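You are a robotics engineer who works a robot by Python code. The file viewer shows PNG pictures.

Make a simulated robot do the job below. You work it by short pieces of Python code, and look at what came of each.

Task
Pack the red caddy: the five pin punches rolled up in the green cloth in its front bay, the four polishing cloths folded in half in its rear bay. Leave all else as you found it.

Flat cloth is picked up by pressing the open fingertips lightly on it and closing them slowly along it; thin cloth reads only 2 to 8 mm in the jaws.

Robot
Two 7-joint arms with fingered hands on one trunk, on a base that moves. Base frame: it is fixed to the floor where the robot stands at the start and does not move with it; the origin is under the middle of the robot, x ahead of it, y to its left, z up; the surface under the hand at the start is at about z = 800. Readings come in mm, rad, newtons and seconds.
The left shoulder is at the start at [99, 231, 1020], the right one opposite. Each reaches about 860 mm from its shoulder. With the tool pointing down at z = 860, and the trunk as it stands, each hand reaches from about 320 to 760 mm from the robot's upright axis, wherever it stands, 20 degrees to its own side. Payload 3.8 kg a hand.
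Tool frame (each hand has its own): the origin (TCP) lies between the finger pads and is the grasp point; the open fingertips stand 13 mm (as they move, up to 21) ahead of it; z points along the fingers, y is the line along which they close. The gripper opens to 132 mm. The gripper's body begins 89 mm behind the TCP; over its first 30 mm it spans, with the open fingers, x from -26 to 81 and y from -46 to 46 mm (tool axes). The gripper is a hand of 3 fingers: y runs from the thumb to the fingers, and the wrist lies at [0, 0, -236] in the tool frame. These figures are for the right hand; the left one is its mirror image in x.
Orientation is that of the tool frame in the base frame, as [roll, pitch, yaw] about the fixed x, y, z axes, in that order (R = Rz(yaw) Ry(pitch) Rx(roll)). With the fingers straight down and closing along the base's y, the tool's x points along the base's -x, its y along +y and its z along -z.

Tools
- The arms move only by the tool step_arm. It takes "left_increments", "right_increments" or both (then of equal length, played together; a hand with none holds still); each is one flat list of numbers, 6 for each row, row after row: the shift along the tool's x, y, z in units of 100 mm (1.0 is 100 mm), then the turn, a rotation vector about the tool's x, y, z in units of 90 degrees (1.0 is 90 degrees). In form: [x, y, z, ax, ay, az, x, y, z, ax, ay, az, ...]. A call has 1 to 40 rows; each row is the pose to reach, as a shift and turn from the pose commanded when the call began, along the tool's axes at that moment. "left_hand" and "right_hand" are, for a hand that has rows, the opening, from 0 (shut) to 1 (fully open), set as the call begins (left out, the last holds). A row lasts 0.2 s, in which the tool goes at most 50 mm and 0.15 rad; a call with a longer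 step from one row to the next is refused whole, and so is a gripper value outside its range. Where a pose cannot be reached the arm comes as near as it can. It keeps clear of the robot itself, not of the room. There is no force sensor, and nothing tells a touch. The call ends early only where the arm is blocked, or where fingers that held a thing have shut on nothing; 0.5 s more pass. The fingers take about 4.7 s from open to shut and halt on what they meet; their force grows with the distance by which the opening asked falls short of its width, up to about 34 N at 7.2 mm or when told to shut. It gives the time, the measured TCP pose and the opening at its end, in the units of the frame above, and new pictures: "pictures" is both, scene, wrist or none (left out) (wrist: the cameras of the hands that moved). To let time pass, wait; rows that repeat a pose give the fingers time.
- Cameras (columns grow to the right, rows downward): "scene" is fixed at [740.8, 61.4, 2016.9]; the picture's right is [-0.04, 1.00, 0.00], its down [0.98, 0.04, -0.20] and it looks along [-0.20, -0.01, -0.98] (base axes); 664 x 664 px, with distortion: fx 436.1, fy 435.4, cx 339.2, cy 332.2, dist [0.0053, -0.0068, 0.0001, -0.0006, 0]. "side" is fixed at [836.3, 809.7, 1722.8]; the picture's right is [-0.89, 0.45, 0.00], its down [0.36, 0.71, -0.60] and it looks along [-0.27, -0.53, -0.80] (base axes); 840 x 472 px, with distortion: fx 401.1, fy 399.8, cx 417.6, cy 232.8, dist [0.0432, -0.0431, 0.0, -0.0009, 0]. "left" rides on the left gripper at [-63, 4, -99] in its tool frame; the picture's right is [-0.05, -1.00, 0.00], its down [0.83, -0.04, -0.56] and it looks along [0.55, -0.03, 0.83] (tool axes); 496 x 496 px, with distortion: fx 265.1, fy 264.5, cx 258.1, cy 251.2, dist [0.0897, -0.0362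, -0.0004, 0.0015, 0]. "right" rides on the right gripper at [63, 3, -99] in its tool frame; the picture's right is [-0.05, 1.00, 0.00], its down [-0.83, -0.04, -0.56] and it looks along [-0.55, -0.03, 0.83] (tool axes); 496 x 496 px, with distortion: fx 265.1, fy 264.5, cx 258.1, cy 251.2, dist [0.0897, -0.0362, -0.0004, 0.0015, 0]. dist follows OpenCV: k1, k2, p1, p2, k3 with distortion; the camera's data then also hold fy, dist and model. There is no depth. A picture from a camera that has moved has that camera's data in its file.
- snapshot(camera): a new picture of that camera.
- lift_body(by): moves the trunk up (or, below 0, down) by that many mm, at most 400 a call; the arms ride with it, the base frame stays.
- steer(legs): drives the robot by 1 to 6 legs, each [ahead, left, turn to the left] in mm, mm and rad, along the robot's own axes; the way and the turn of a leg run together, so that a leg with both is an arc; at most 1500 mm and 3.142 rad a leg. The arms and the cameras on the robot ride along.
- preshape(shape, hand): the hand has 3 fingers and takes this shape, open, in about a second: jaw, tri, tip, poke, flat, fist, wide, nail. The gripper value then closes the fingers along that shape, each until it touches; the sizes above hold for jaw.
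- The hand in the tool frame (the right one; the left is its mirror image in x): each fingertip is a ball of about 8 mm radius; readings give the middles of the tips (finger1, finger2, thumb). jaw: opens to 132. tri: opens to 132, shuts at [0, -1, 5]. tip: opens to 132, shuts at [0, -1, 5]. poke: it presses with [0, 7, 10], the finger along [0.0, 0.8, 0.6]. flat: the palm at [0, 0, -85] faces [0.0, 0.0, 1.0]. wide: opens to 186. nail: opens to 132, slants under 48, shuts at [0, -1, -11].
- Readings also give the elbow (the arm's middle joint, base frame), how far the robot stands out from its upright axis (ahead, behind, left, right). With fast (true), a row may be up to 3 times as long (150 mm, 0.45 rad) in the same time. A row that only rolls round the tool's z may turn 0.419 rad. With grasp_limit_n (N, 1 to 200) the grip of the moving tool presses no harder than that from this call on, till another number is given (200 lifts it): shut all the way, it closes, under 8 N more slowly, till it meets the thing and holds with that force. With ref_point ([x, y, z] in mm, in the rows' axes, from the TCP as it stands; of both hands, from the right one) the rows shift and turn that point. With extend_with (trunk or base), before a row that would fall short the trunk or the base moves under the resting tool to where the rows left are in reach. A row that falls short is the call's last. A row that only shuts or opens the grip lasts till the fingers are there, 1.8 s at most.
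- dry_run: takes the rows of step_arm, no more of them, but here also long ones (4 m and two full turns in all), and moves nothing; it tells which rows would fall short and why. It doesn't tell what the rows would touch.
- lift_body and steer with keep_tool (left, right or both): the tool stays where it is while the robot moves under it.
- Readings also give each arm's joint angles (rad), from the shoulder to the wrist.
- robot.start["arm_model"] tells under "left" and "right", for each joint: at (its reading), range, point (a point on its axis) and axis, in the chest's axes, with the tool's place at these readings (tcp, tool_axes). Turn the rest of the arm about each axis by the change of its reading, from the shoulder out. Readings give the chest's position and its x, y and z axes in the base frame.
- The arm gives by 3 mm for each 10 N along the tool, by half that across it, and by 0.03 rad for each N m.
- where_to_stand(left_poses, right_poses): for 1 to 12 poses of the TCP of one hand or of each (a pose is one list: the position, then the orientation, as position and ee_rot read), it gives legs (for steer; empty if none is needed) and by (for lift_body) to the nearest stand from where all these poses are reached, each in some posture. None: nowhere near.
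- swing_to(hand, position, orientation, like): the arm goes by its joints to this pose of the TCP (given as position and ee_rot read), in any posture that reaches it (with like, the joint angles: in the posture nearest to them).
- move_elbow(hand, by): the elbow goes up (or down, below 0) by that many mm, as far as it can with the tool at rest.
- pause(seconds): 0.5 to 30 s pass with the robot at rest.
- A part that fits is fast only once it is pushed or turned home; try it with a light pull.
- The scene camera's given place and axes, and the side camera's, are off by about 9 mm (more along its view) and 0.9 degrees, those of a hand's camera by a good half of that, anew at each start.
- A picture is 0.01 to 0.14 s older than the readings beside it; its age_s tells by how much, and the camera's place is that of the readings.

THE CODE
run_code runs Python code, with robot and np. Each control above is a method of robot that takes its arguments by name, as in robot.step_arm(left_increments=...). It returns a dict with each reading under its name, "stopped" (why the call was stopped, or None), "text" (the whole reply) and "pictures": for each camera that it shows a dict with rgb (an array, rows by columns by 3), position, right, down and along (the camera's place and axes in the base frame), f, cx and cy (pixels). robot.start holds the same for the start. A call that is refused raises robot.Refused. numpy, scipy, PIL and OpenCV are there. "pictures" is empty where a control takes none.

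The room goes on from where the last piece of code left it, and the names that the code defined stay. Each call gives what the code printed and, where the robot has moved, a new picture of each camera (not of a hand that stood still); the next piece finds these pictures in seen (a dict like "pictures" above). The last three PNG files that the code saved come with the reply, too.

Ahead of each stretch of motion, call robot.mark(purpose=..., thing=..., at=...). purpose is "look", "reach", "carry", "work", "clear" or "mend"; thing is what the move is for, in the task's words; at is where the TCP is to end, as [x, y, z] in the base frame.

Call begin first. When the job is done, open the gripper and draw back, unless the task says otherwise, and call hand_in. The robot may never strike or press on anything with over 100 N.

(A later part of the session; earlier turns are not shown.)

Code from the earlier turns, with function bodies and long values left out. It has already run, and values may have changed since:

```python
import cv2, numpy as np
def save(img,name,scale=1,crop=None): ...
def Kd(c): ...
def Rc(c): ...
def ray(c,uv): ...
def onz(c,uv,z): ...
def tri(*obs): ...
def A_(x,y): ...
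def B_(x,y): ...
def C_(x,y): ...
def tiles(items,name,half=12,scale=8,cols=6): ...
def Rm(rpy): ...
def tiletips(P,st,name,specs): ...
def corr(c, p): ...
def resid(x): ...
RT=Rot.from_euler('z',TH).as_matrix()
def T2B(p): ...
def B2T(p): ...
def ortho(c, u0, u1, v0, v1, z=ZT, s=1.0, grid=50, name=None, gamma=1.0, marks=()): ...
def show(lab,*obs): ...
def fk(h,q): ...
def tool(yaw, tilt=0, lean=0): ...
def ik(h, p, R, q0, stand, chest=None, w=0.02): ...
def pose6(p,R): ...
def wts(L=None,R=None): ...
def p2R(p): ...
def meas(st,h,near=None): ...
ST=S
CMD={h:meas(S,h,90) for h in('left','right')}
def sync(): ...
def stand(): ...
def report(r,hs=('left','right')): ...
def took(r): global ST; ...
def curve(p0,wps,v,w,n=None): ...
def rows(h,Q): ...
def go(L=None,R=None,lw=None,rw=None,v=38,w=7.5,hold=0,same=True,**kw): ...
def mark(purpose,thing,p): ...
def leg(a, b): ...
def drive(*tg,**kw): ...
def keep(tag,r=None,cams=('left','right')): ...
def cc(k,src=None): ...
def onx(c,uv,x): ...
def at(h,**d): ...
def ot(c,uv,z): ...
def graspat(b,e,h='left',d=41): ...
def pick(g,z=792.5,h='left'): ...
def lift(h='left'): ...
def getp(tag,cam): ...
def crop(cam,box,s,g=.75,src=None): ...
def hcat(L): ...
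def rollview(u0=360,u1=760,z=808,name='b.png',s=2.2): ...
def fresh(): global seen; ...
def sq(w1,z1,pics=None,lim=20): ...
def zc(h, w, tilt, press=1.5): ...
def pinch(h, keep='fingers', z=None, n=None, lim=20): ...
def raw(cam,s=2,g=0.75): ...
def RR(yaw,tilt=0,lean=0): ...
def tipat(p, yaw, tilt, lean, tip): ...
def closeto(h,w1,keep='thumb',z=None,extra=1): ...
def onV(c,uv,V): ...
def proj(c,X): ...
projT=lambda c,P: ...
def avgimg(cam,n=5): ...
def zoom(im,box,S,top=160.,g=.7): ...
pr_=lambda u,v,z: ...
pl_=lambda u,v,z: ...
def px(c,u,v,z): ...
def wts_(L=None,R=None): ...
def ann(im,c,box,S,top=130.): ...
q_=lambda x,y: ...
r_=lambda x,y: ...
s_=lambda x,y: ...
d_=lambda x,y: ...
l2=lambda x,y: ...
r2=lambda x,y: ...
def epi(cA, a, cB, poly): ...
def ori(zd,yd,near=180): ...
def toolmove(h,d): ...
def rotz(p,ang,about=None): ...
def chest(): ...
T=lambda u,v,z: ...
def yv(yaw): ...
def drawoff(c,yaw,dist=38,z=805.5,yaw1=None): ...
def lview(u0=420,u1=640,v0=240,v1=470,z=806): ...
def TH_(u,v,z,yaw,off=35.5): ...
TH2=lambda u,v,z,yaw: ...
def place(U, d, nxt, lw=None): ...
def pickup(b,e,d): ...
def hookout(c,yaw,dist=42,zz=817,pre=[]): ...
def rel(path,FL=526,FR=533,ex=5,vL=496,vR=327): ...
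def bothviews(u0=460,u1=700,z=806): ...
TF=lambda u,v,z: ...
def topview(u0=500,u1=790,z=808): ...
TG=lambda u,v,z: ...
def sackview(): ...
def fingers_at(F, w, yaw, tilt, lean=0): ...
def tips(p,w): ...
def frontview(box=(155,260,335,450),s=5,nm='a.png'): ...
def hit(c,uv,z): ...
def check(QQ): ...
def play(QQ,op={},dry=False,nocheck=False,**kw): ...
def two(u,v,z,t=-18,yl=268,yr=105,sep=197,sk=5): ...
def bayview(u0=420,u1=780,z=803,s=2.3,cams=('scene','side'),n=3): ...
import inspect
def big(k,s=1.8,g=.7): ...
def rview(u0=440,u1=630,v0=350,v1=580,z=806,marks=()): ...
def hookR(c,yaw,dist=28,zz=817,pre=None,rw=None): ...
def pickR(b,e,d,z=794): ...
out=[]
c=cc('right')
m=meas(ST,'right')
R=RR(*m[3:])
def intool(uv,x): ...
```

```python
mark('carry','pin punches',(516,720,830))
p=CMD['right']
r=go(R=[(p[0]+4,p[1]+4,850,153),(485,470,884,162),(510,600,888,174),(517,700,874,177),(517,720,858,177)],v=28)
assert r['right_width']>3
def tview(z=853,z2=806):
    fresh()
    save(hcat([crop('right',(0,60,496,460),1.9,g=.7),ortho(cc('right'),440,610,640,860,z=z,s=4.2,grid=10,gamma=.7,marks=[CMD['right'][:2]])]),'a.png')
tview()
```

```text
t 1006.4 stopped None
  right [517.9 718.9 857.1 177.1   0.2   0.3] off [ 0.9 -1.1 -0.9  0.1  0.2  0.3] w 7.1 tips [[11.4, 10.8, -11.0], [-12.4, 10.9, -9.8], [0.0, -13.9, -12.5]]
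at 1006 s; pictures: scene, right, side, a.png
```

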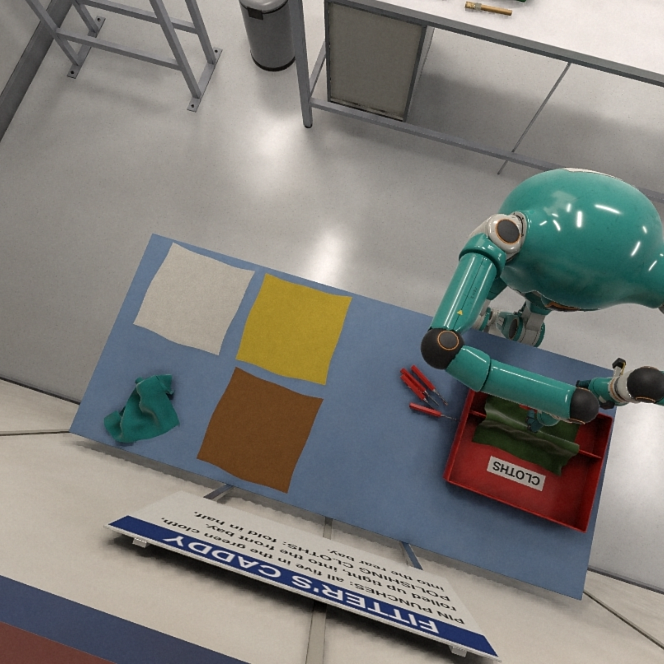

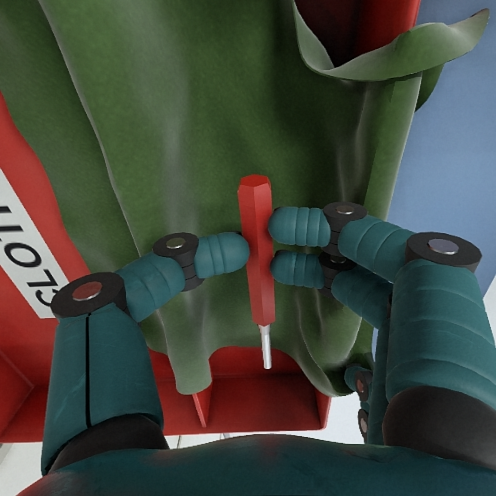

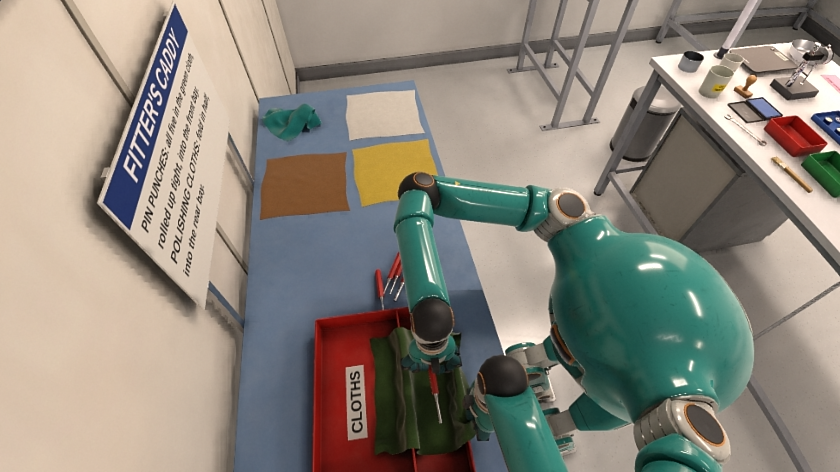

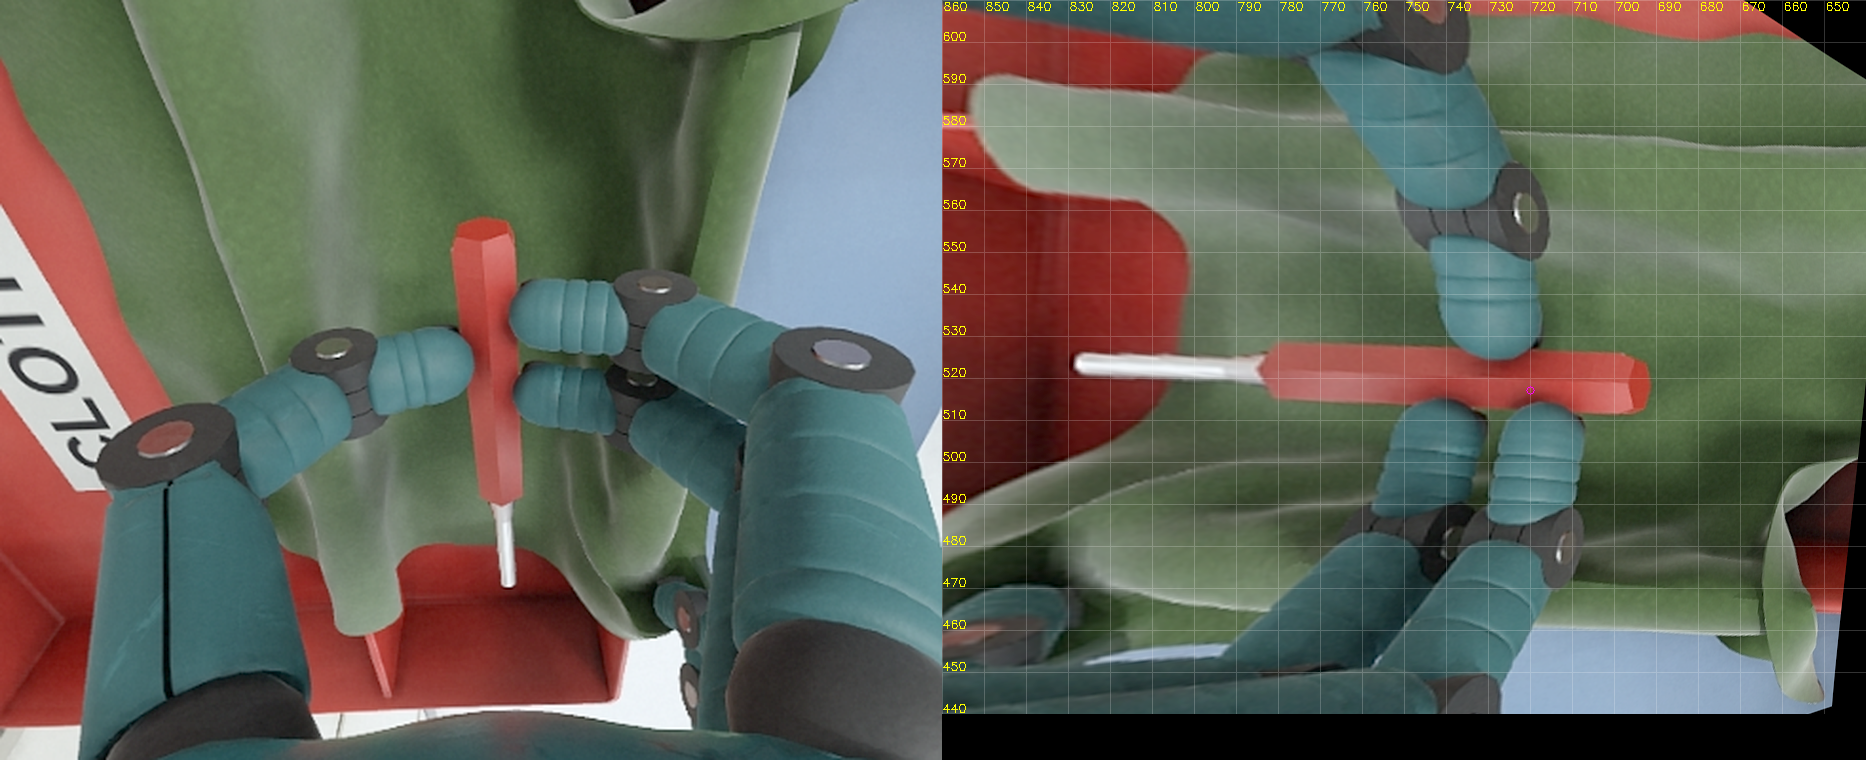

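```python
def dropR(u,v,z,yaw=177,w=20):
    mark('carry','pin punches',(u,v,z))
    r=go(R=[(u,v,z,yaw)],v=12)
    assert r['right_width']>3
    r=play({'right':np.array([at('right')]*3)},{'right':w},quiet=True)
    return r
dropR(514,720,831)
mark('clear','pin punches',(514,712,872))
r=go(R=[(514,719,850,177),(514,705,874,177)],v=22)
tview(z=810)
```

```text
t 1007.7 stopped None
  right [517.1 718.9 832.4 177.1   0.4   0.5] off [ 3.1 -1.1  1.4  0.1  0.4  0.5] w 6.8 tips [[12.3, 10.6, -11.6], [-12.1, 9.5, -11.0], [0.6, -15.3, -11.6]]
t 1010.9 stopped None
  right [515.4 703.3 873.1 177.1  -0.1   0.2] off [ 1.4 -1.7 -0.9  0.1 -0.1  0.2] w 20.8 tips [[10.9, 17.6, -11.4], [-11.9, 18.2, -11.0], [0.1, -18.3, -11.5]]
at 1011 s; pictures: scene, right, side, a.png
```

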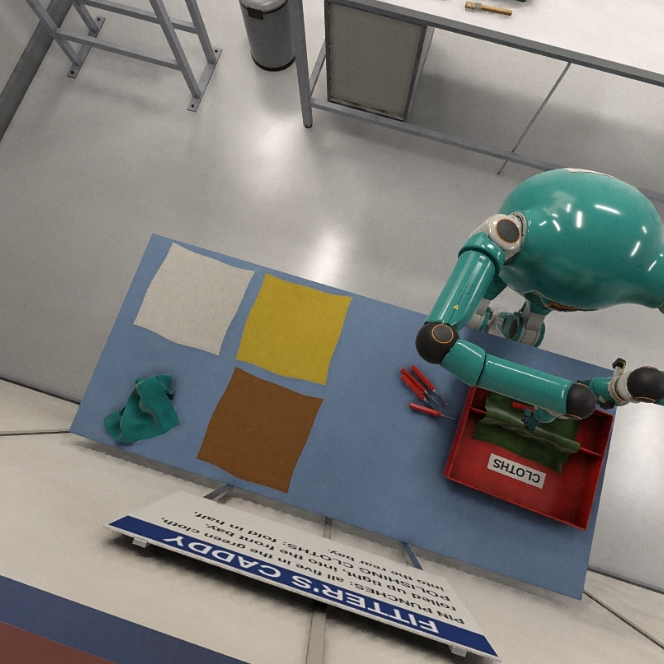

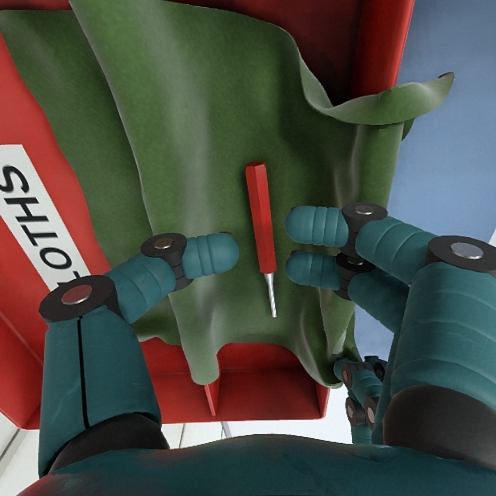

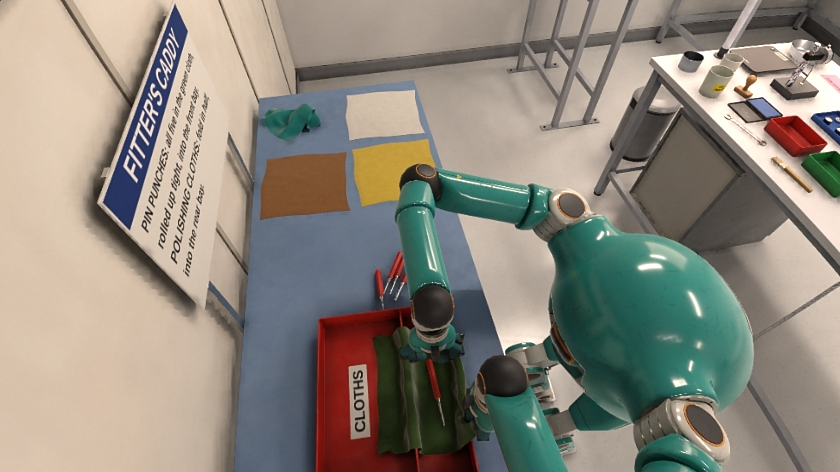

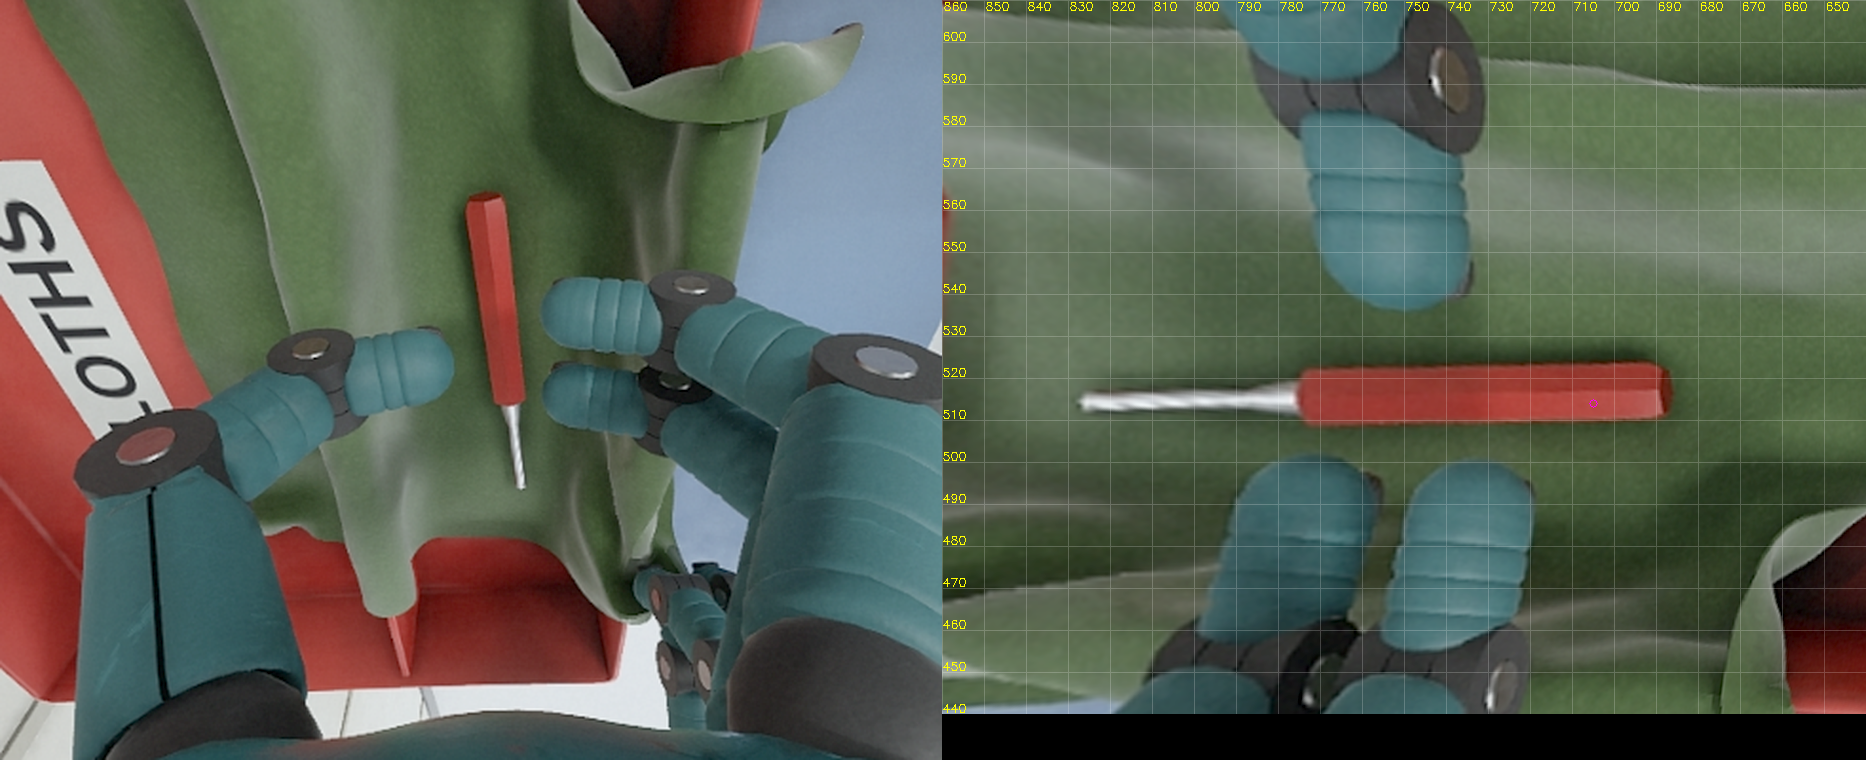

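```python
bayview(u0=420,u1=800,z=852)
save(hcat([ortho(cc('right'),440,610,590,900,z=852,s=4,grid=10,gamma=.7,marks=[CMD['right'][:2]])]),'a.png')
```

```text
at 1011 s; pictures: b.png, a.png
```

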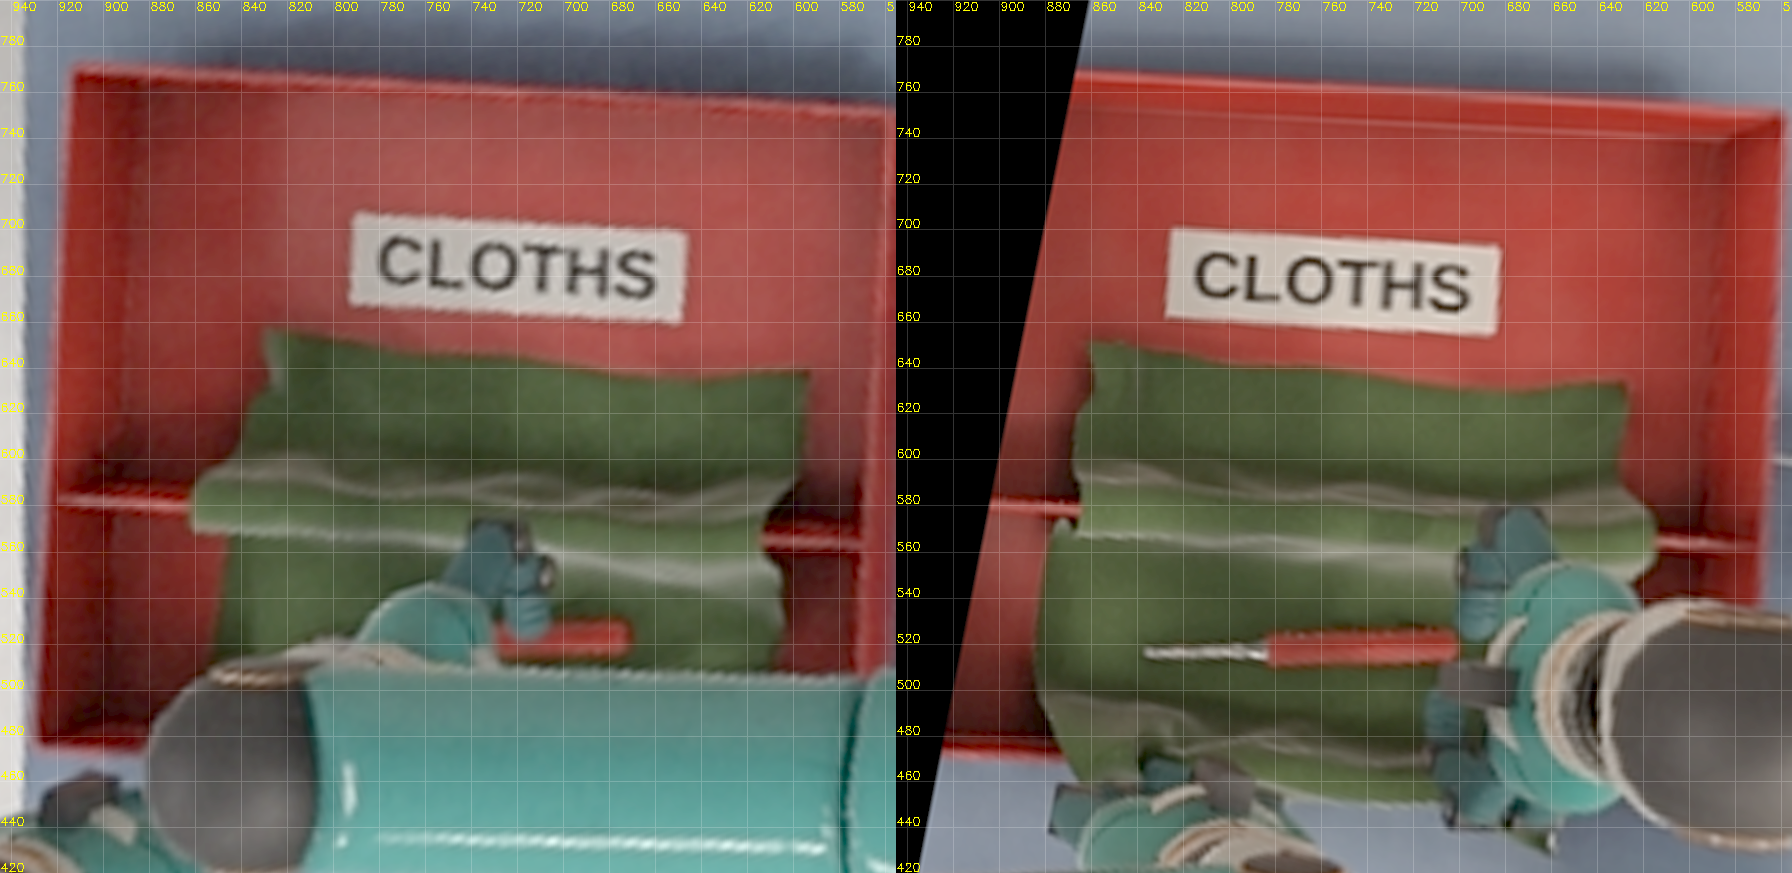

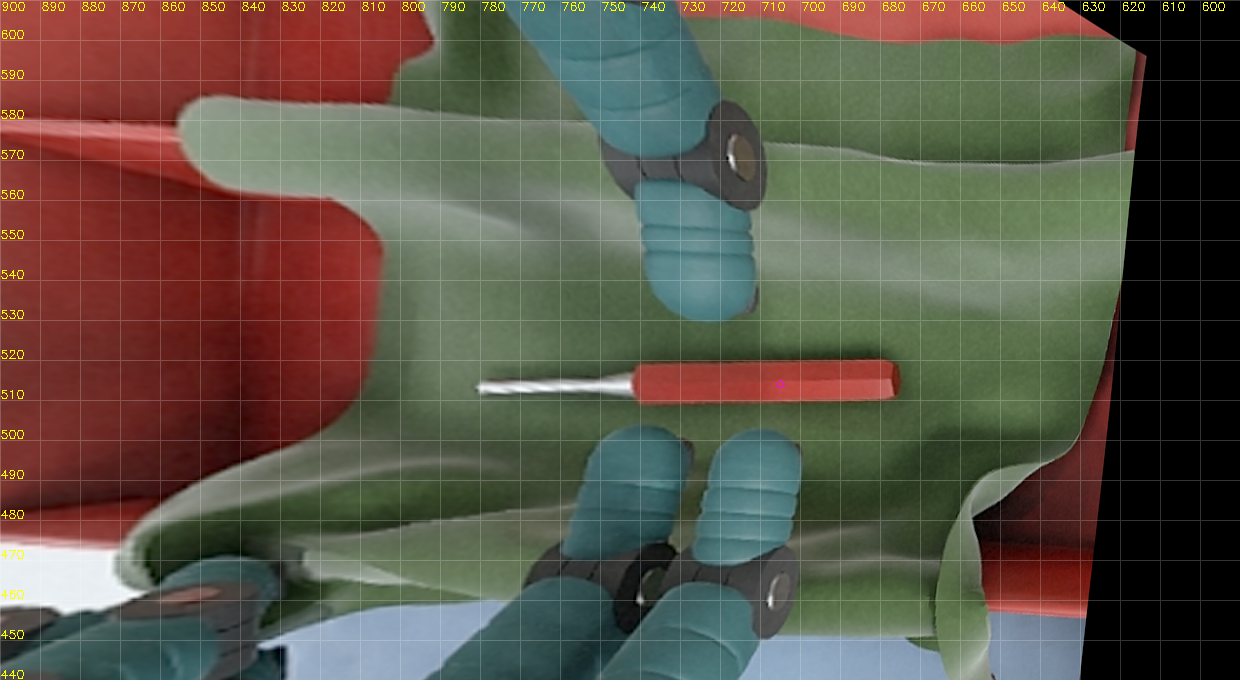

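```python
c=(525,434.5); yaw=150
mark('reach','pin punches',TH2(*c,830,yaw))
r=go(R=[(505,600,884,168),(488,490,866,153),TH2(*c,832,yaw)],rw=76,v=26)
m=meas(ST,'right'); f,t=tips(m,77); print(m,t)
rview(420,610,350,580,z=807,marks=[t[:2]])
```

```text
t 1014.0 stopped None
  right [485.5 456.3 831.2 150.3  -0.1   0.1] off [ 1.  -1.6 -0.8  0.3 -0.1  0.1] w 76.3 tips [[12.1, 45.6, 5.5], [-12.8, 45.9, 5.8], [-0.4, -46.6, 3.9]]
[485.51500565 456.28291584 831.2        150.25940664  -0.13607838   0.05422989] [525.89947624 433.21927305 827.27407129]
at 1014 s; pictures: scene, right, side, a.png
```

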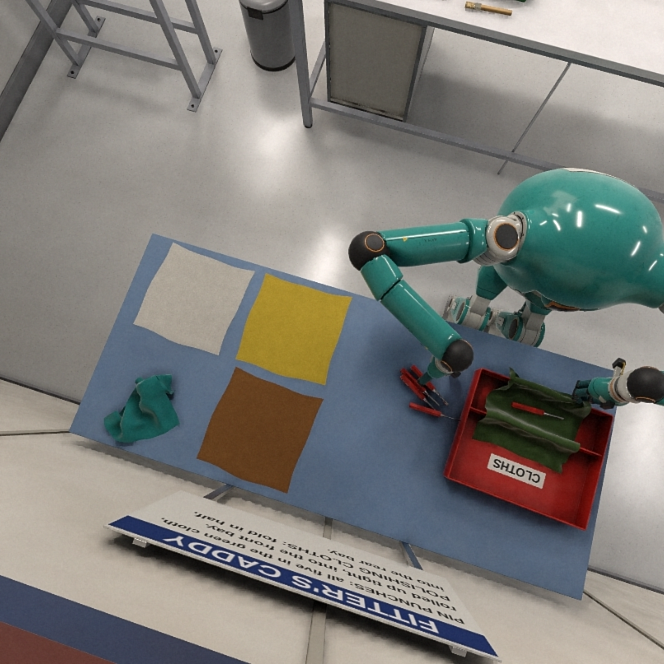

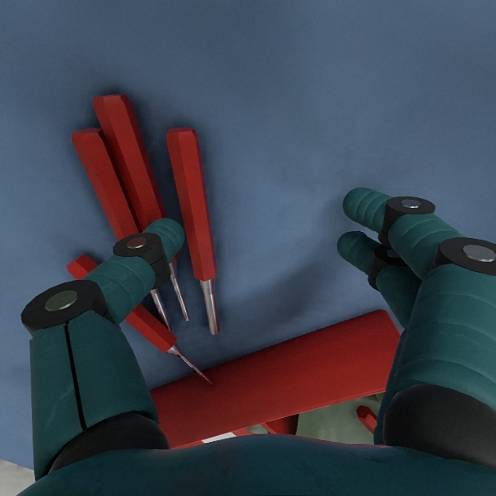

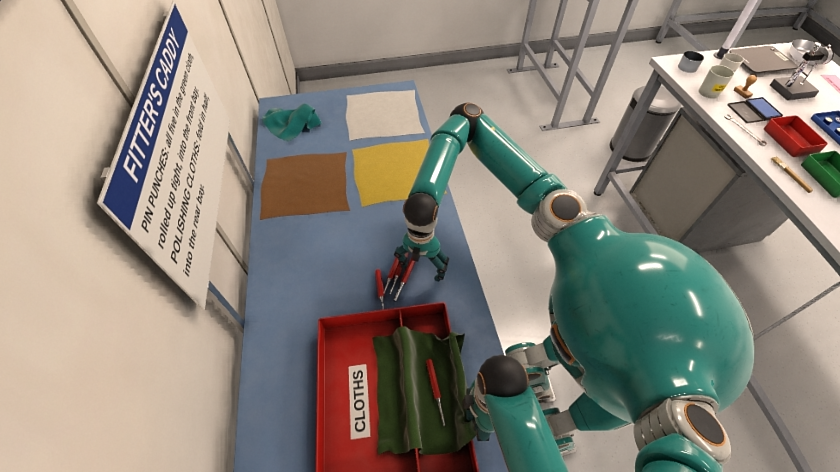

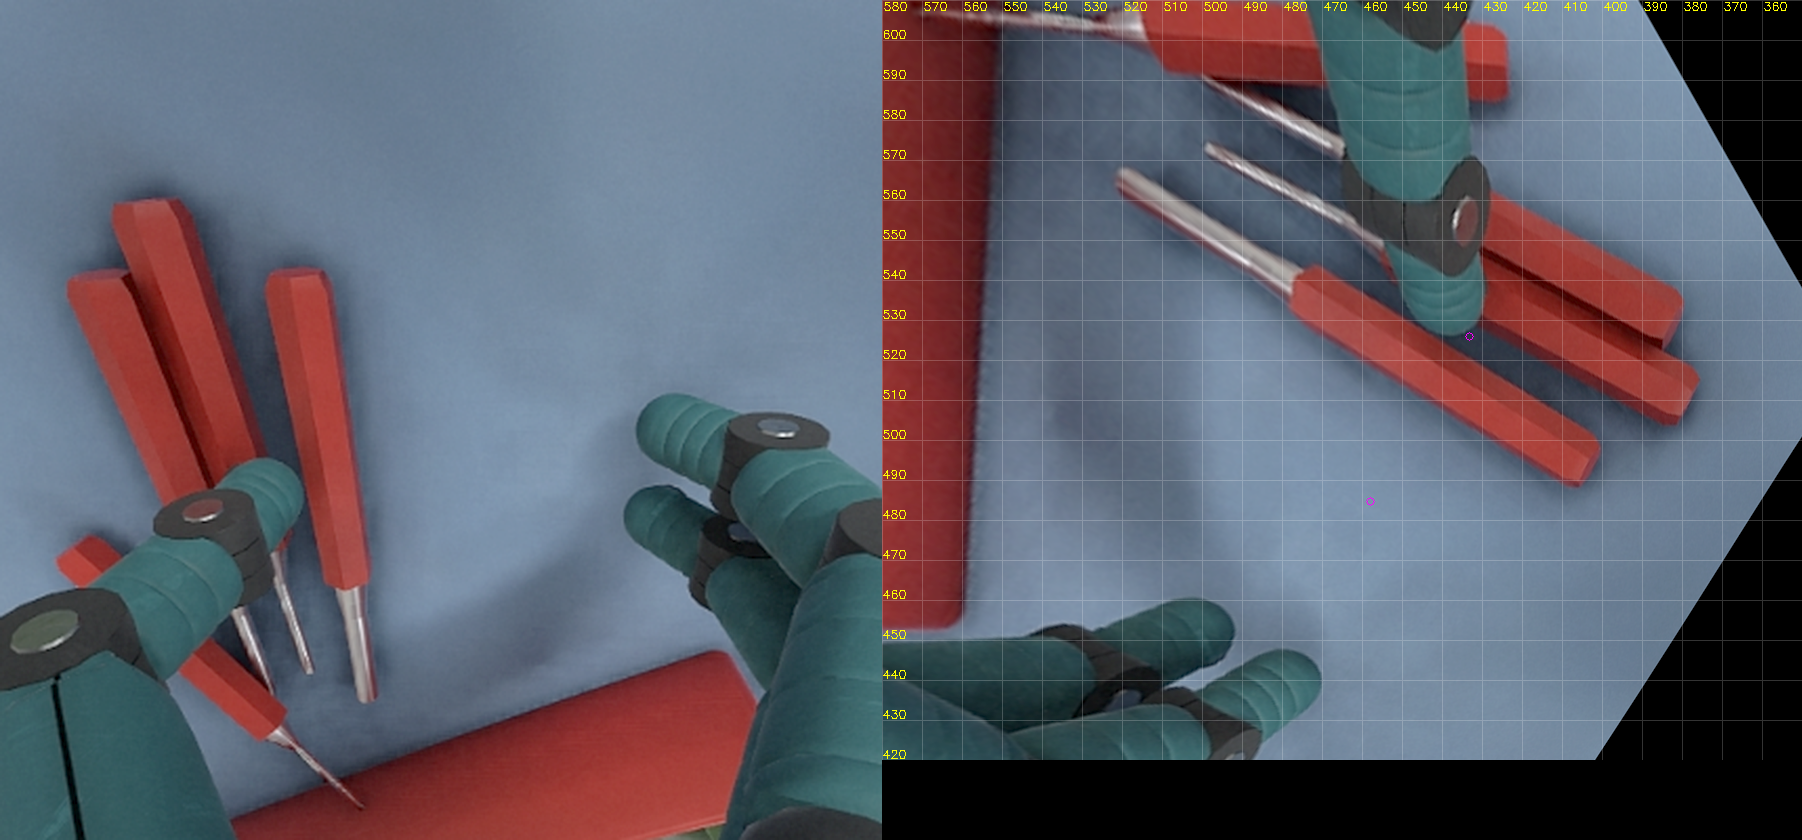

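```python
r=hookR((525,435.5),150,dist=34)
rview(420,610,350,580,z=806)
```

```text
t 1018.3 stopped None
  right [485.5 457.2 827.9 150.3  -0.1   0.1] off [ 1.2 -1.8 -1.1  0.3 -0.1  0.1] w 25.7 tips [[12.3, 21.0, -11.3], [-12.0, 20.1, -11.1], [-0.1, -22.1, -11.9]]
at 1018 s; pictures: scene, right, side, a.png
```

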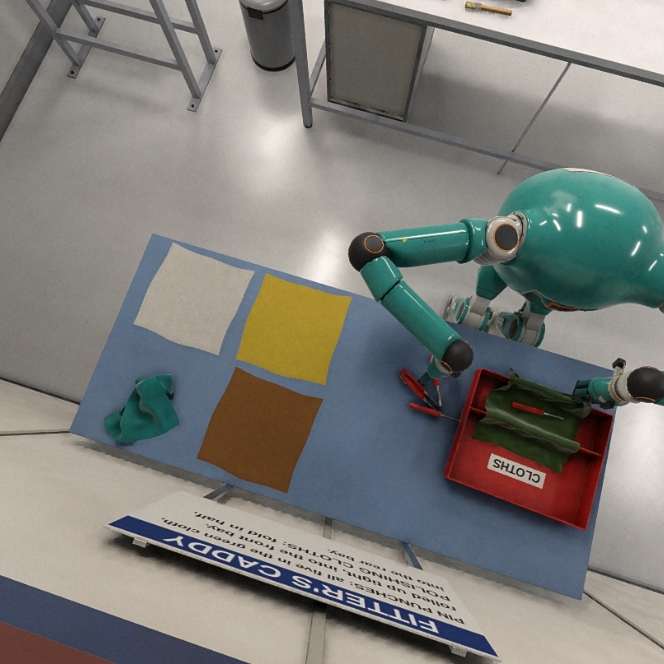

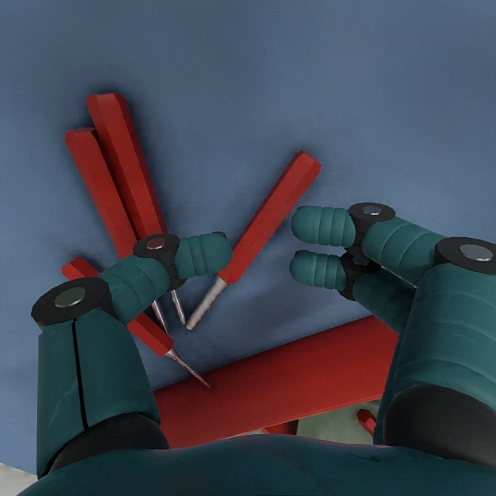

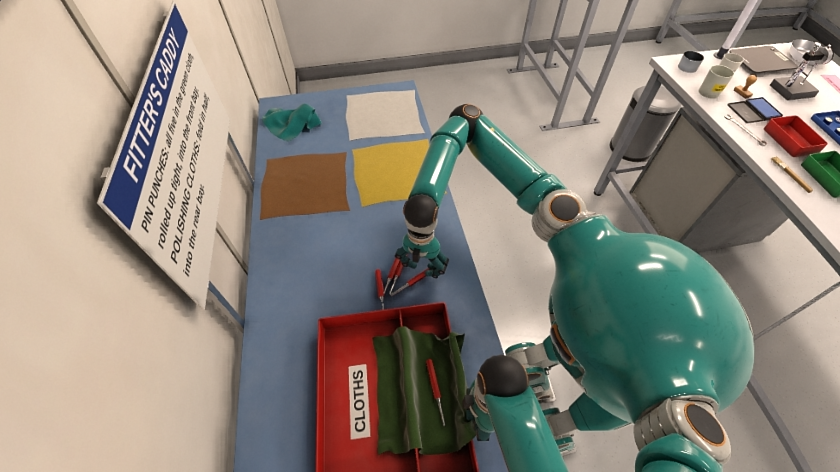

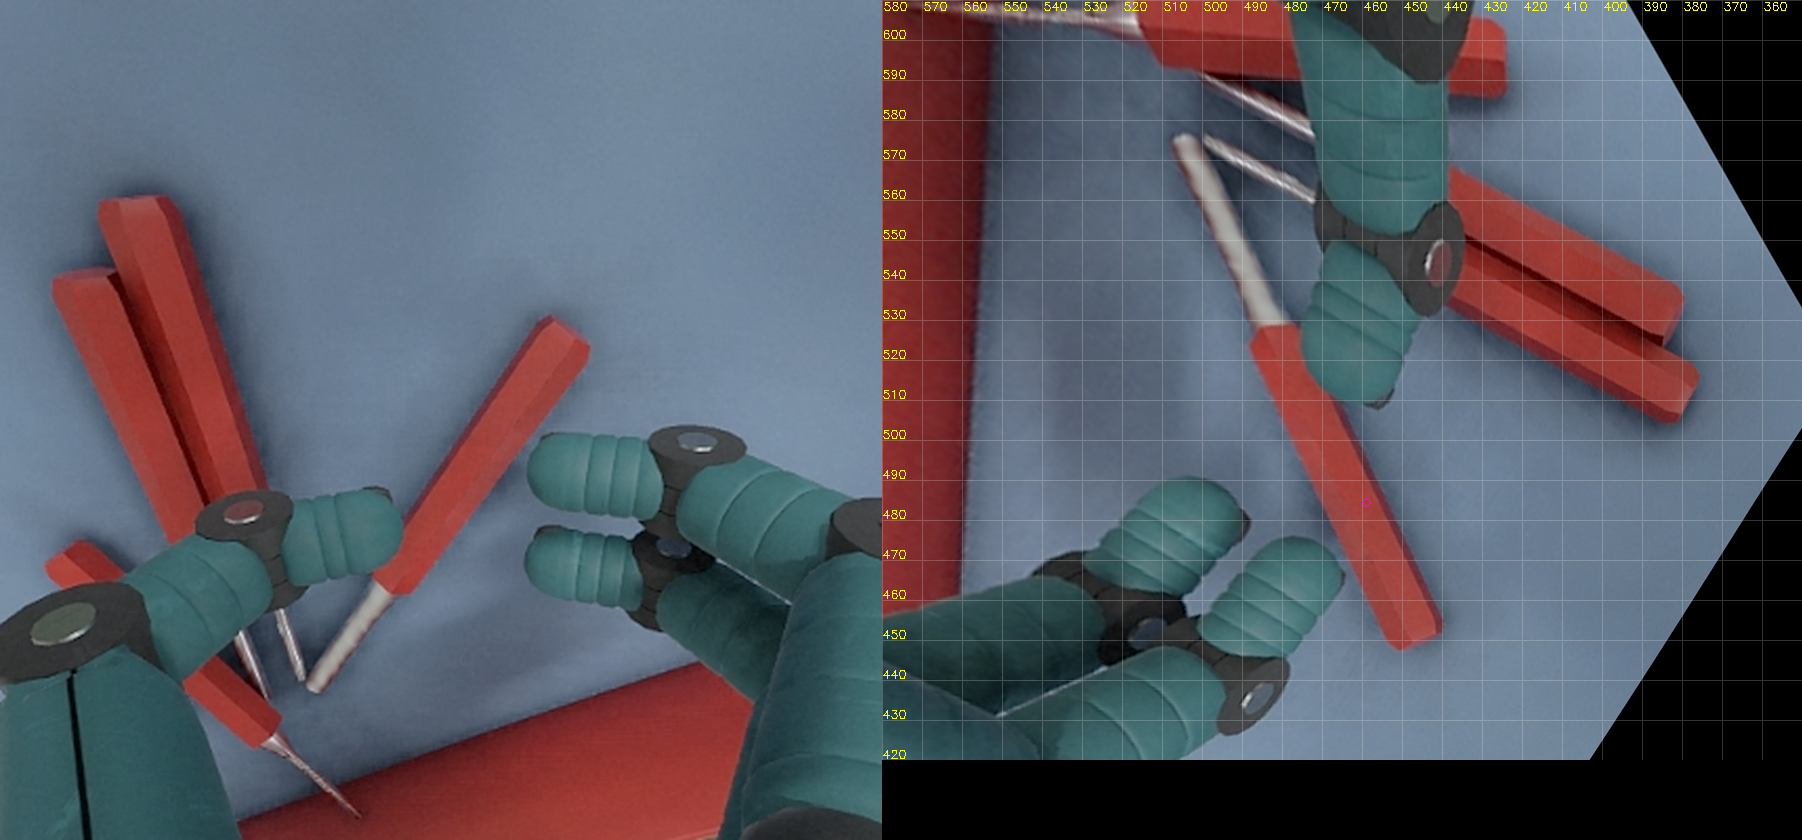

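```python
def pickR(b,e,d,z=794.5):
    g=graspat(np.array(b,float),np.array(e,float),'right',d); print(np.round(g,1))
    mark('reach','pin punches',(g[0],g[1],795))
    if abs(g[2]-CMD['right'][3])>12 or np.hypot(*(CMD['right'][:2]-g[:2]))>25: go(R=[(g[0],g[1],max(CMD['right'][2]-8,819),g[2])],quiet=True)
    r=pick(g,z=z,h='right')
    r=play({'right':np.array([at('right',dz=z) for z in [1,3,7,14,22]])})
    return r
r=pickR((450,447),(526,481),47)
rview(420,610,350,580,z=822)
```

```text
[493.5 464.8 114.1]
t 1021.3 stopped None
  right [494.5 463.5 796.2 114.2  -0.1  -0. ] off [ 1.  -1.3  1.7  0.1 -0.1 -0. ] w 26.4 tips [[12.3, 21.0, -11.3], [-12.3, 21.1, -11.0], [-0.1, -22.1, -11.9]]
t 1023.0 stopped None
  right [494.7 463.8 796.  114.2  -0.1   0. ] off [ 1.2 -1.   1.3  0.1 -0.1  0. ] w 12.4 tips [[12.7, 12.0, -10.4], [-12.6, 12.8, -11.6], [-0.5, -16.1, -12.5]]
t 1024.4 stopped None
  right [494.3 463.1 815.9 114.3   0.    0.1] off [ 0.8 -1.7 -0.8  0.2  0.   0.1] w 8.1 tips [[11.6, 11.4, -11.1], [-12.0, 11.2, -11.5], [0.6, -14.6, -11.6]]
at 1024 s; pictures: scene, right, side, a.png
```

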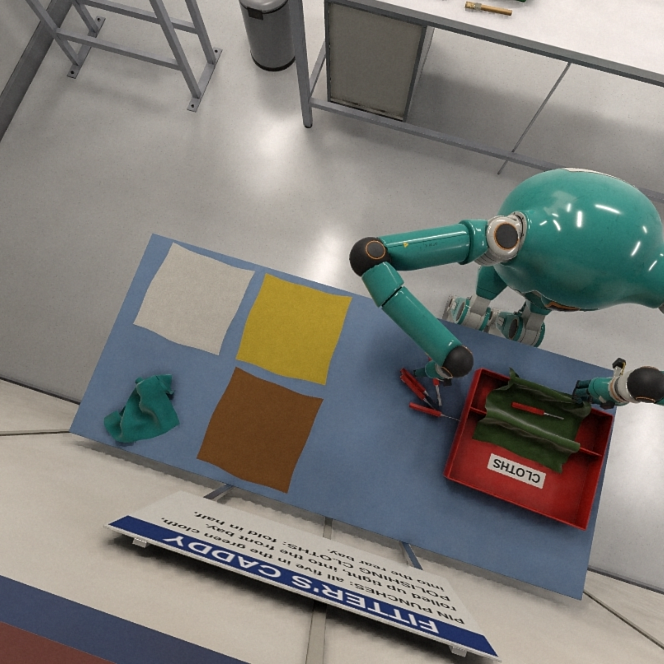

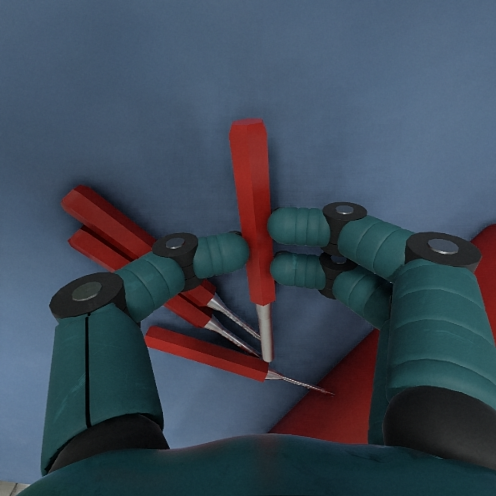

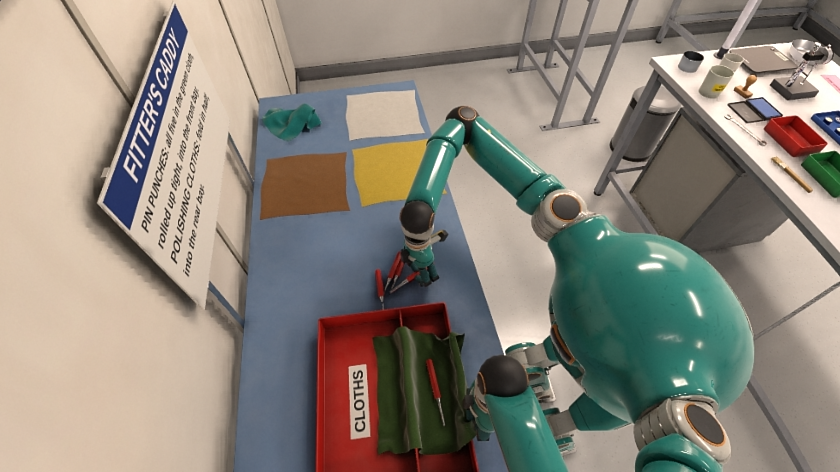

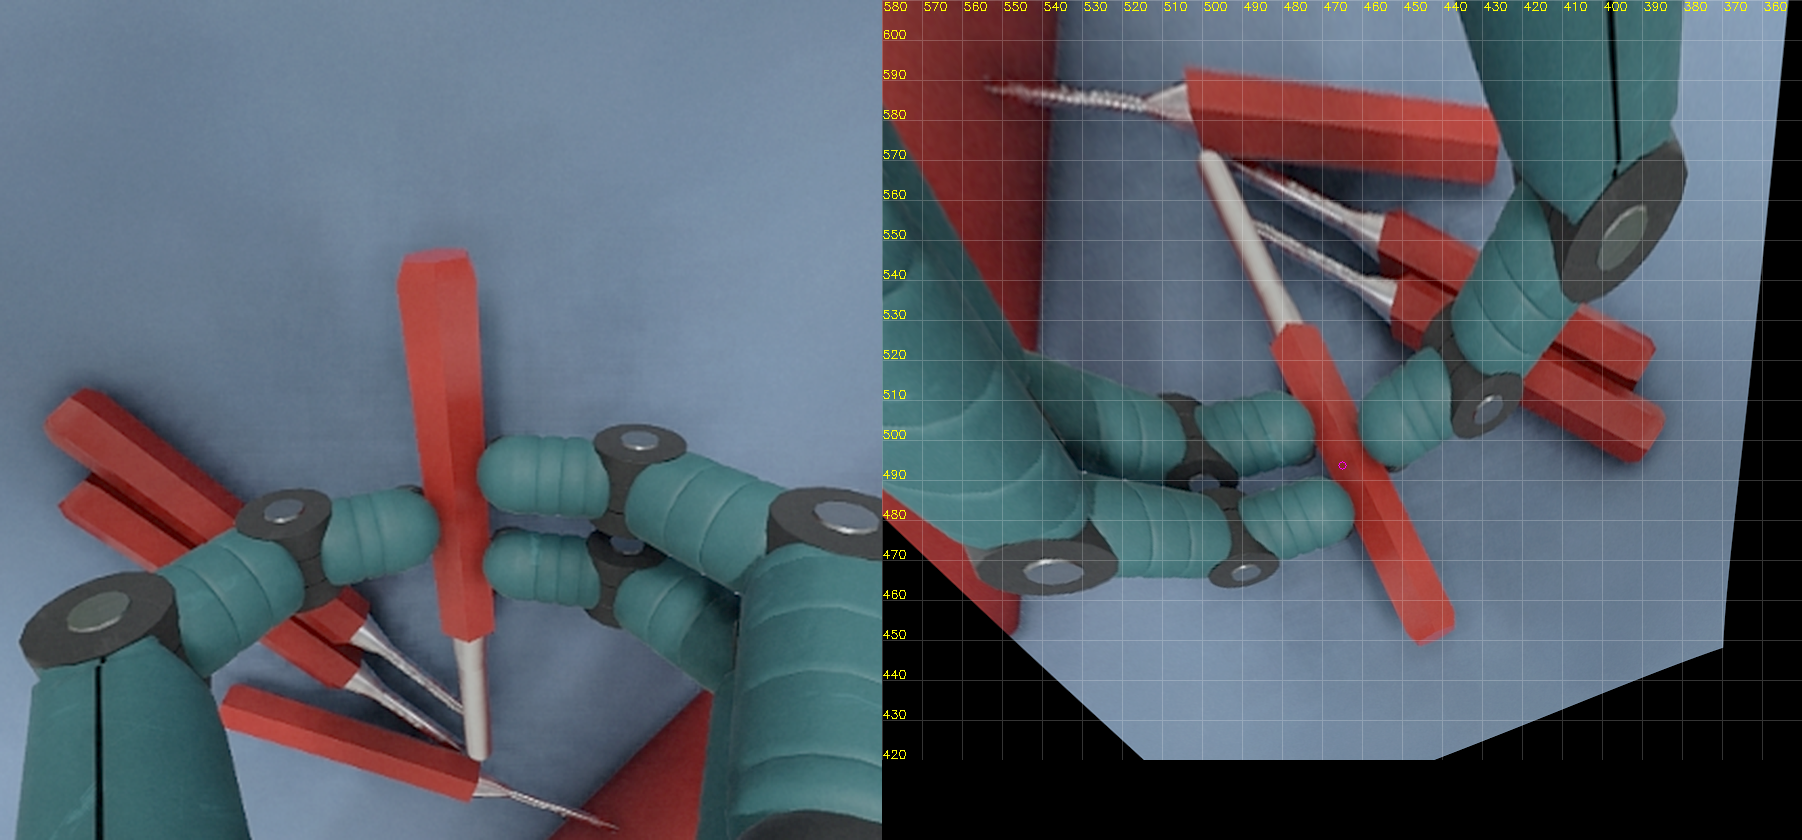

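```python
def segd(p,a,b):
    a,b,p=map(np.array,(a,b,p)); t=np.clip((p-a)@(b-a)/((b-a)@(b-a)),0,1); return np.linalg.norm(p-a-t*(b-a))
def lowest(Up,V,tilt,need=16,w=20):
    fr=464.5+(V-720)*.055; dv=566.5+(V-720)*.055
    t=np.radians(tilt); c,s=np.cos(t),np.sin(t)
    for zp in np.arange(815,870,.5):
        ok=True
        for sg,ex in((-1,0),(1,1.5)):
            ch=[(sg*(y+ex*(y>20)),h) for y,h in[(18,5),(35.5,16),(49,44),(42,90)]]
            ch=[(Up+y*c+h*s,zp+h*c-y*s) for y,h in ch]
            for cor in([(fr-k,852) for k in(0,4)]+[(dv+k,852) for k in(0,4)]):
                if min(segd(cor,ch[i],ch[i+1]) for i in range(3))<need: ok=False
            for (u,z) in ch[:3]:
                if z<852 and not fr+need-5<u<dv-need+5: ok=False
        if ok: return zp
def poseP(Up,V,zp,yaw,tilt): return np.r_[np.array([Up-1.2,V+1.5,zp+.8])-RR(yaw,tilt,0)@np.array([0,-1,-6.]),yaw,tilt,0]
for U in(500,508,516,524,531): print(U,[(t,lowest(U,736,t)) for t in(-20,-15,-10,-5,0,5,10,15,20)])
```

```text
500 [(-20, np.float64(866.5)), (-15, np.float64(864.0)), (-10, np.float64(861.0)), (-5, np.float64(858.5)), (0, np.float64(855.5)), (5, np.float64(853.0)), (10, np.float64(849.5)), (15, np.float64(846.5)), (20, np.float64(846.0))]
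508 [(-20, np.float64(865.0)), (-15, np.float64(861.5)), (-10, np.float64(858.0)), (-5, np.float64(854.5)), (0, np.float64(850.5)), (5, np.float64(846.5)), (10, np.float64(842.5)), (15, np.float64(848.0)), (20, np.float64(853.5))]
516 [(-20, np.float64(860.0)), (-15, np.float64(856.5)), (-10, np.float64(852.0)), (-5, np.float64(847.5)), (0, np.float64(843.5)), (5, np.float64(848.5)), (10, np.float64(853.5)), (15, np.float64(857.5)), (20, np.float64(861.5))]
524 [(-20, np.float64(852.5)), (-15, np.float64(847.0)), (-10, np.float64(843.0)), (-5, np.float64(847.0)), (0, np.float64(851.0)), (5, np.float64(855.0)), (10, np.float64(858.5)), (15, np.float64(862.0)), (20, np.float64(865.5))]
531 [(-20, np.float64(845.5)), (-15, np.float64(845.0)), (-10, np.float64(848.5)), (-5, np.float64(852.0)), (0, np.float64(855.0)), (5, np.float64(858.0)), (10, np.float64(861.0)), (15, np.float64(864.0)), (20, np.float64(867.0))]
at 1024 s; pictures: none, as the robot has not moved
```

```python
def carryR(Up,V,zp,tilt,yaw=178.5):
    P=poseP(Up,V,zp,yaw,tilt); p=CMD['right']; dy=yaw-p[3]
    mark('carry','pin punches',P)
    r=go(R=[(p[0]+2,p[1]+3,852,p[3]+dy*.15,0),((p[0]+P[0])/2,p[1]+55,884,p[3]+dy*.55,tilt*.2),(P[0],620,888,p[3]+dy*.92,tilt*.6),(P[0]+tilt*.3,P[1]-14,872,yaw,tilt),(P[0]+tilt*.15,P[1],P[2]+10,yaw,tilt),P],v=28)
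    assert r['right_width']>3
    return r
def letgo(w=20):
    r=play({'right':np.array([at('right')]*3)},{'right':w},quiet=True)
    p=CMD['right']; mark('clear','pin punches',(p[0],p[1]-15,876))
    return go(R=[toolmove('right',(0,0,-16)),(p[0]+p[4]*.5,p[1]-18,878,p[3],p[4]*.5,0)],v=22)
carryR(500,736,846.5,16)
letgo()
tview(z=810)
```

```text
t 1027.9 stopped None
  right [497.5 736.2 841.3 178.4  15.7   0.1] off [ 1.3 -1.3 -0.5 -0.1 -0.3  0.1] w 7.8 tips [[12.0, 9.8, -10.7], [-12.0, 11.2, -11.5], [0.2, -14.8, -11.3]]
t 1030.7 stopped None
  right [505.2 718.1 878.3 178.3   7.7   0.1] off [ 1.  -1.4  0.3 -0.2 -0.3  0.1] w 18.6 tips [[12.0, 17.4, -11.2], [-12.4, 18.2, -10.5], [-0.5, -19.5, -11.8]]
at 1031 s; pictures: scene, right, side, a.png
```

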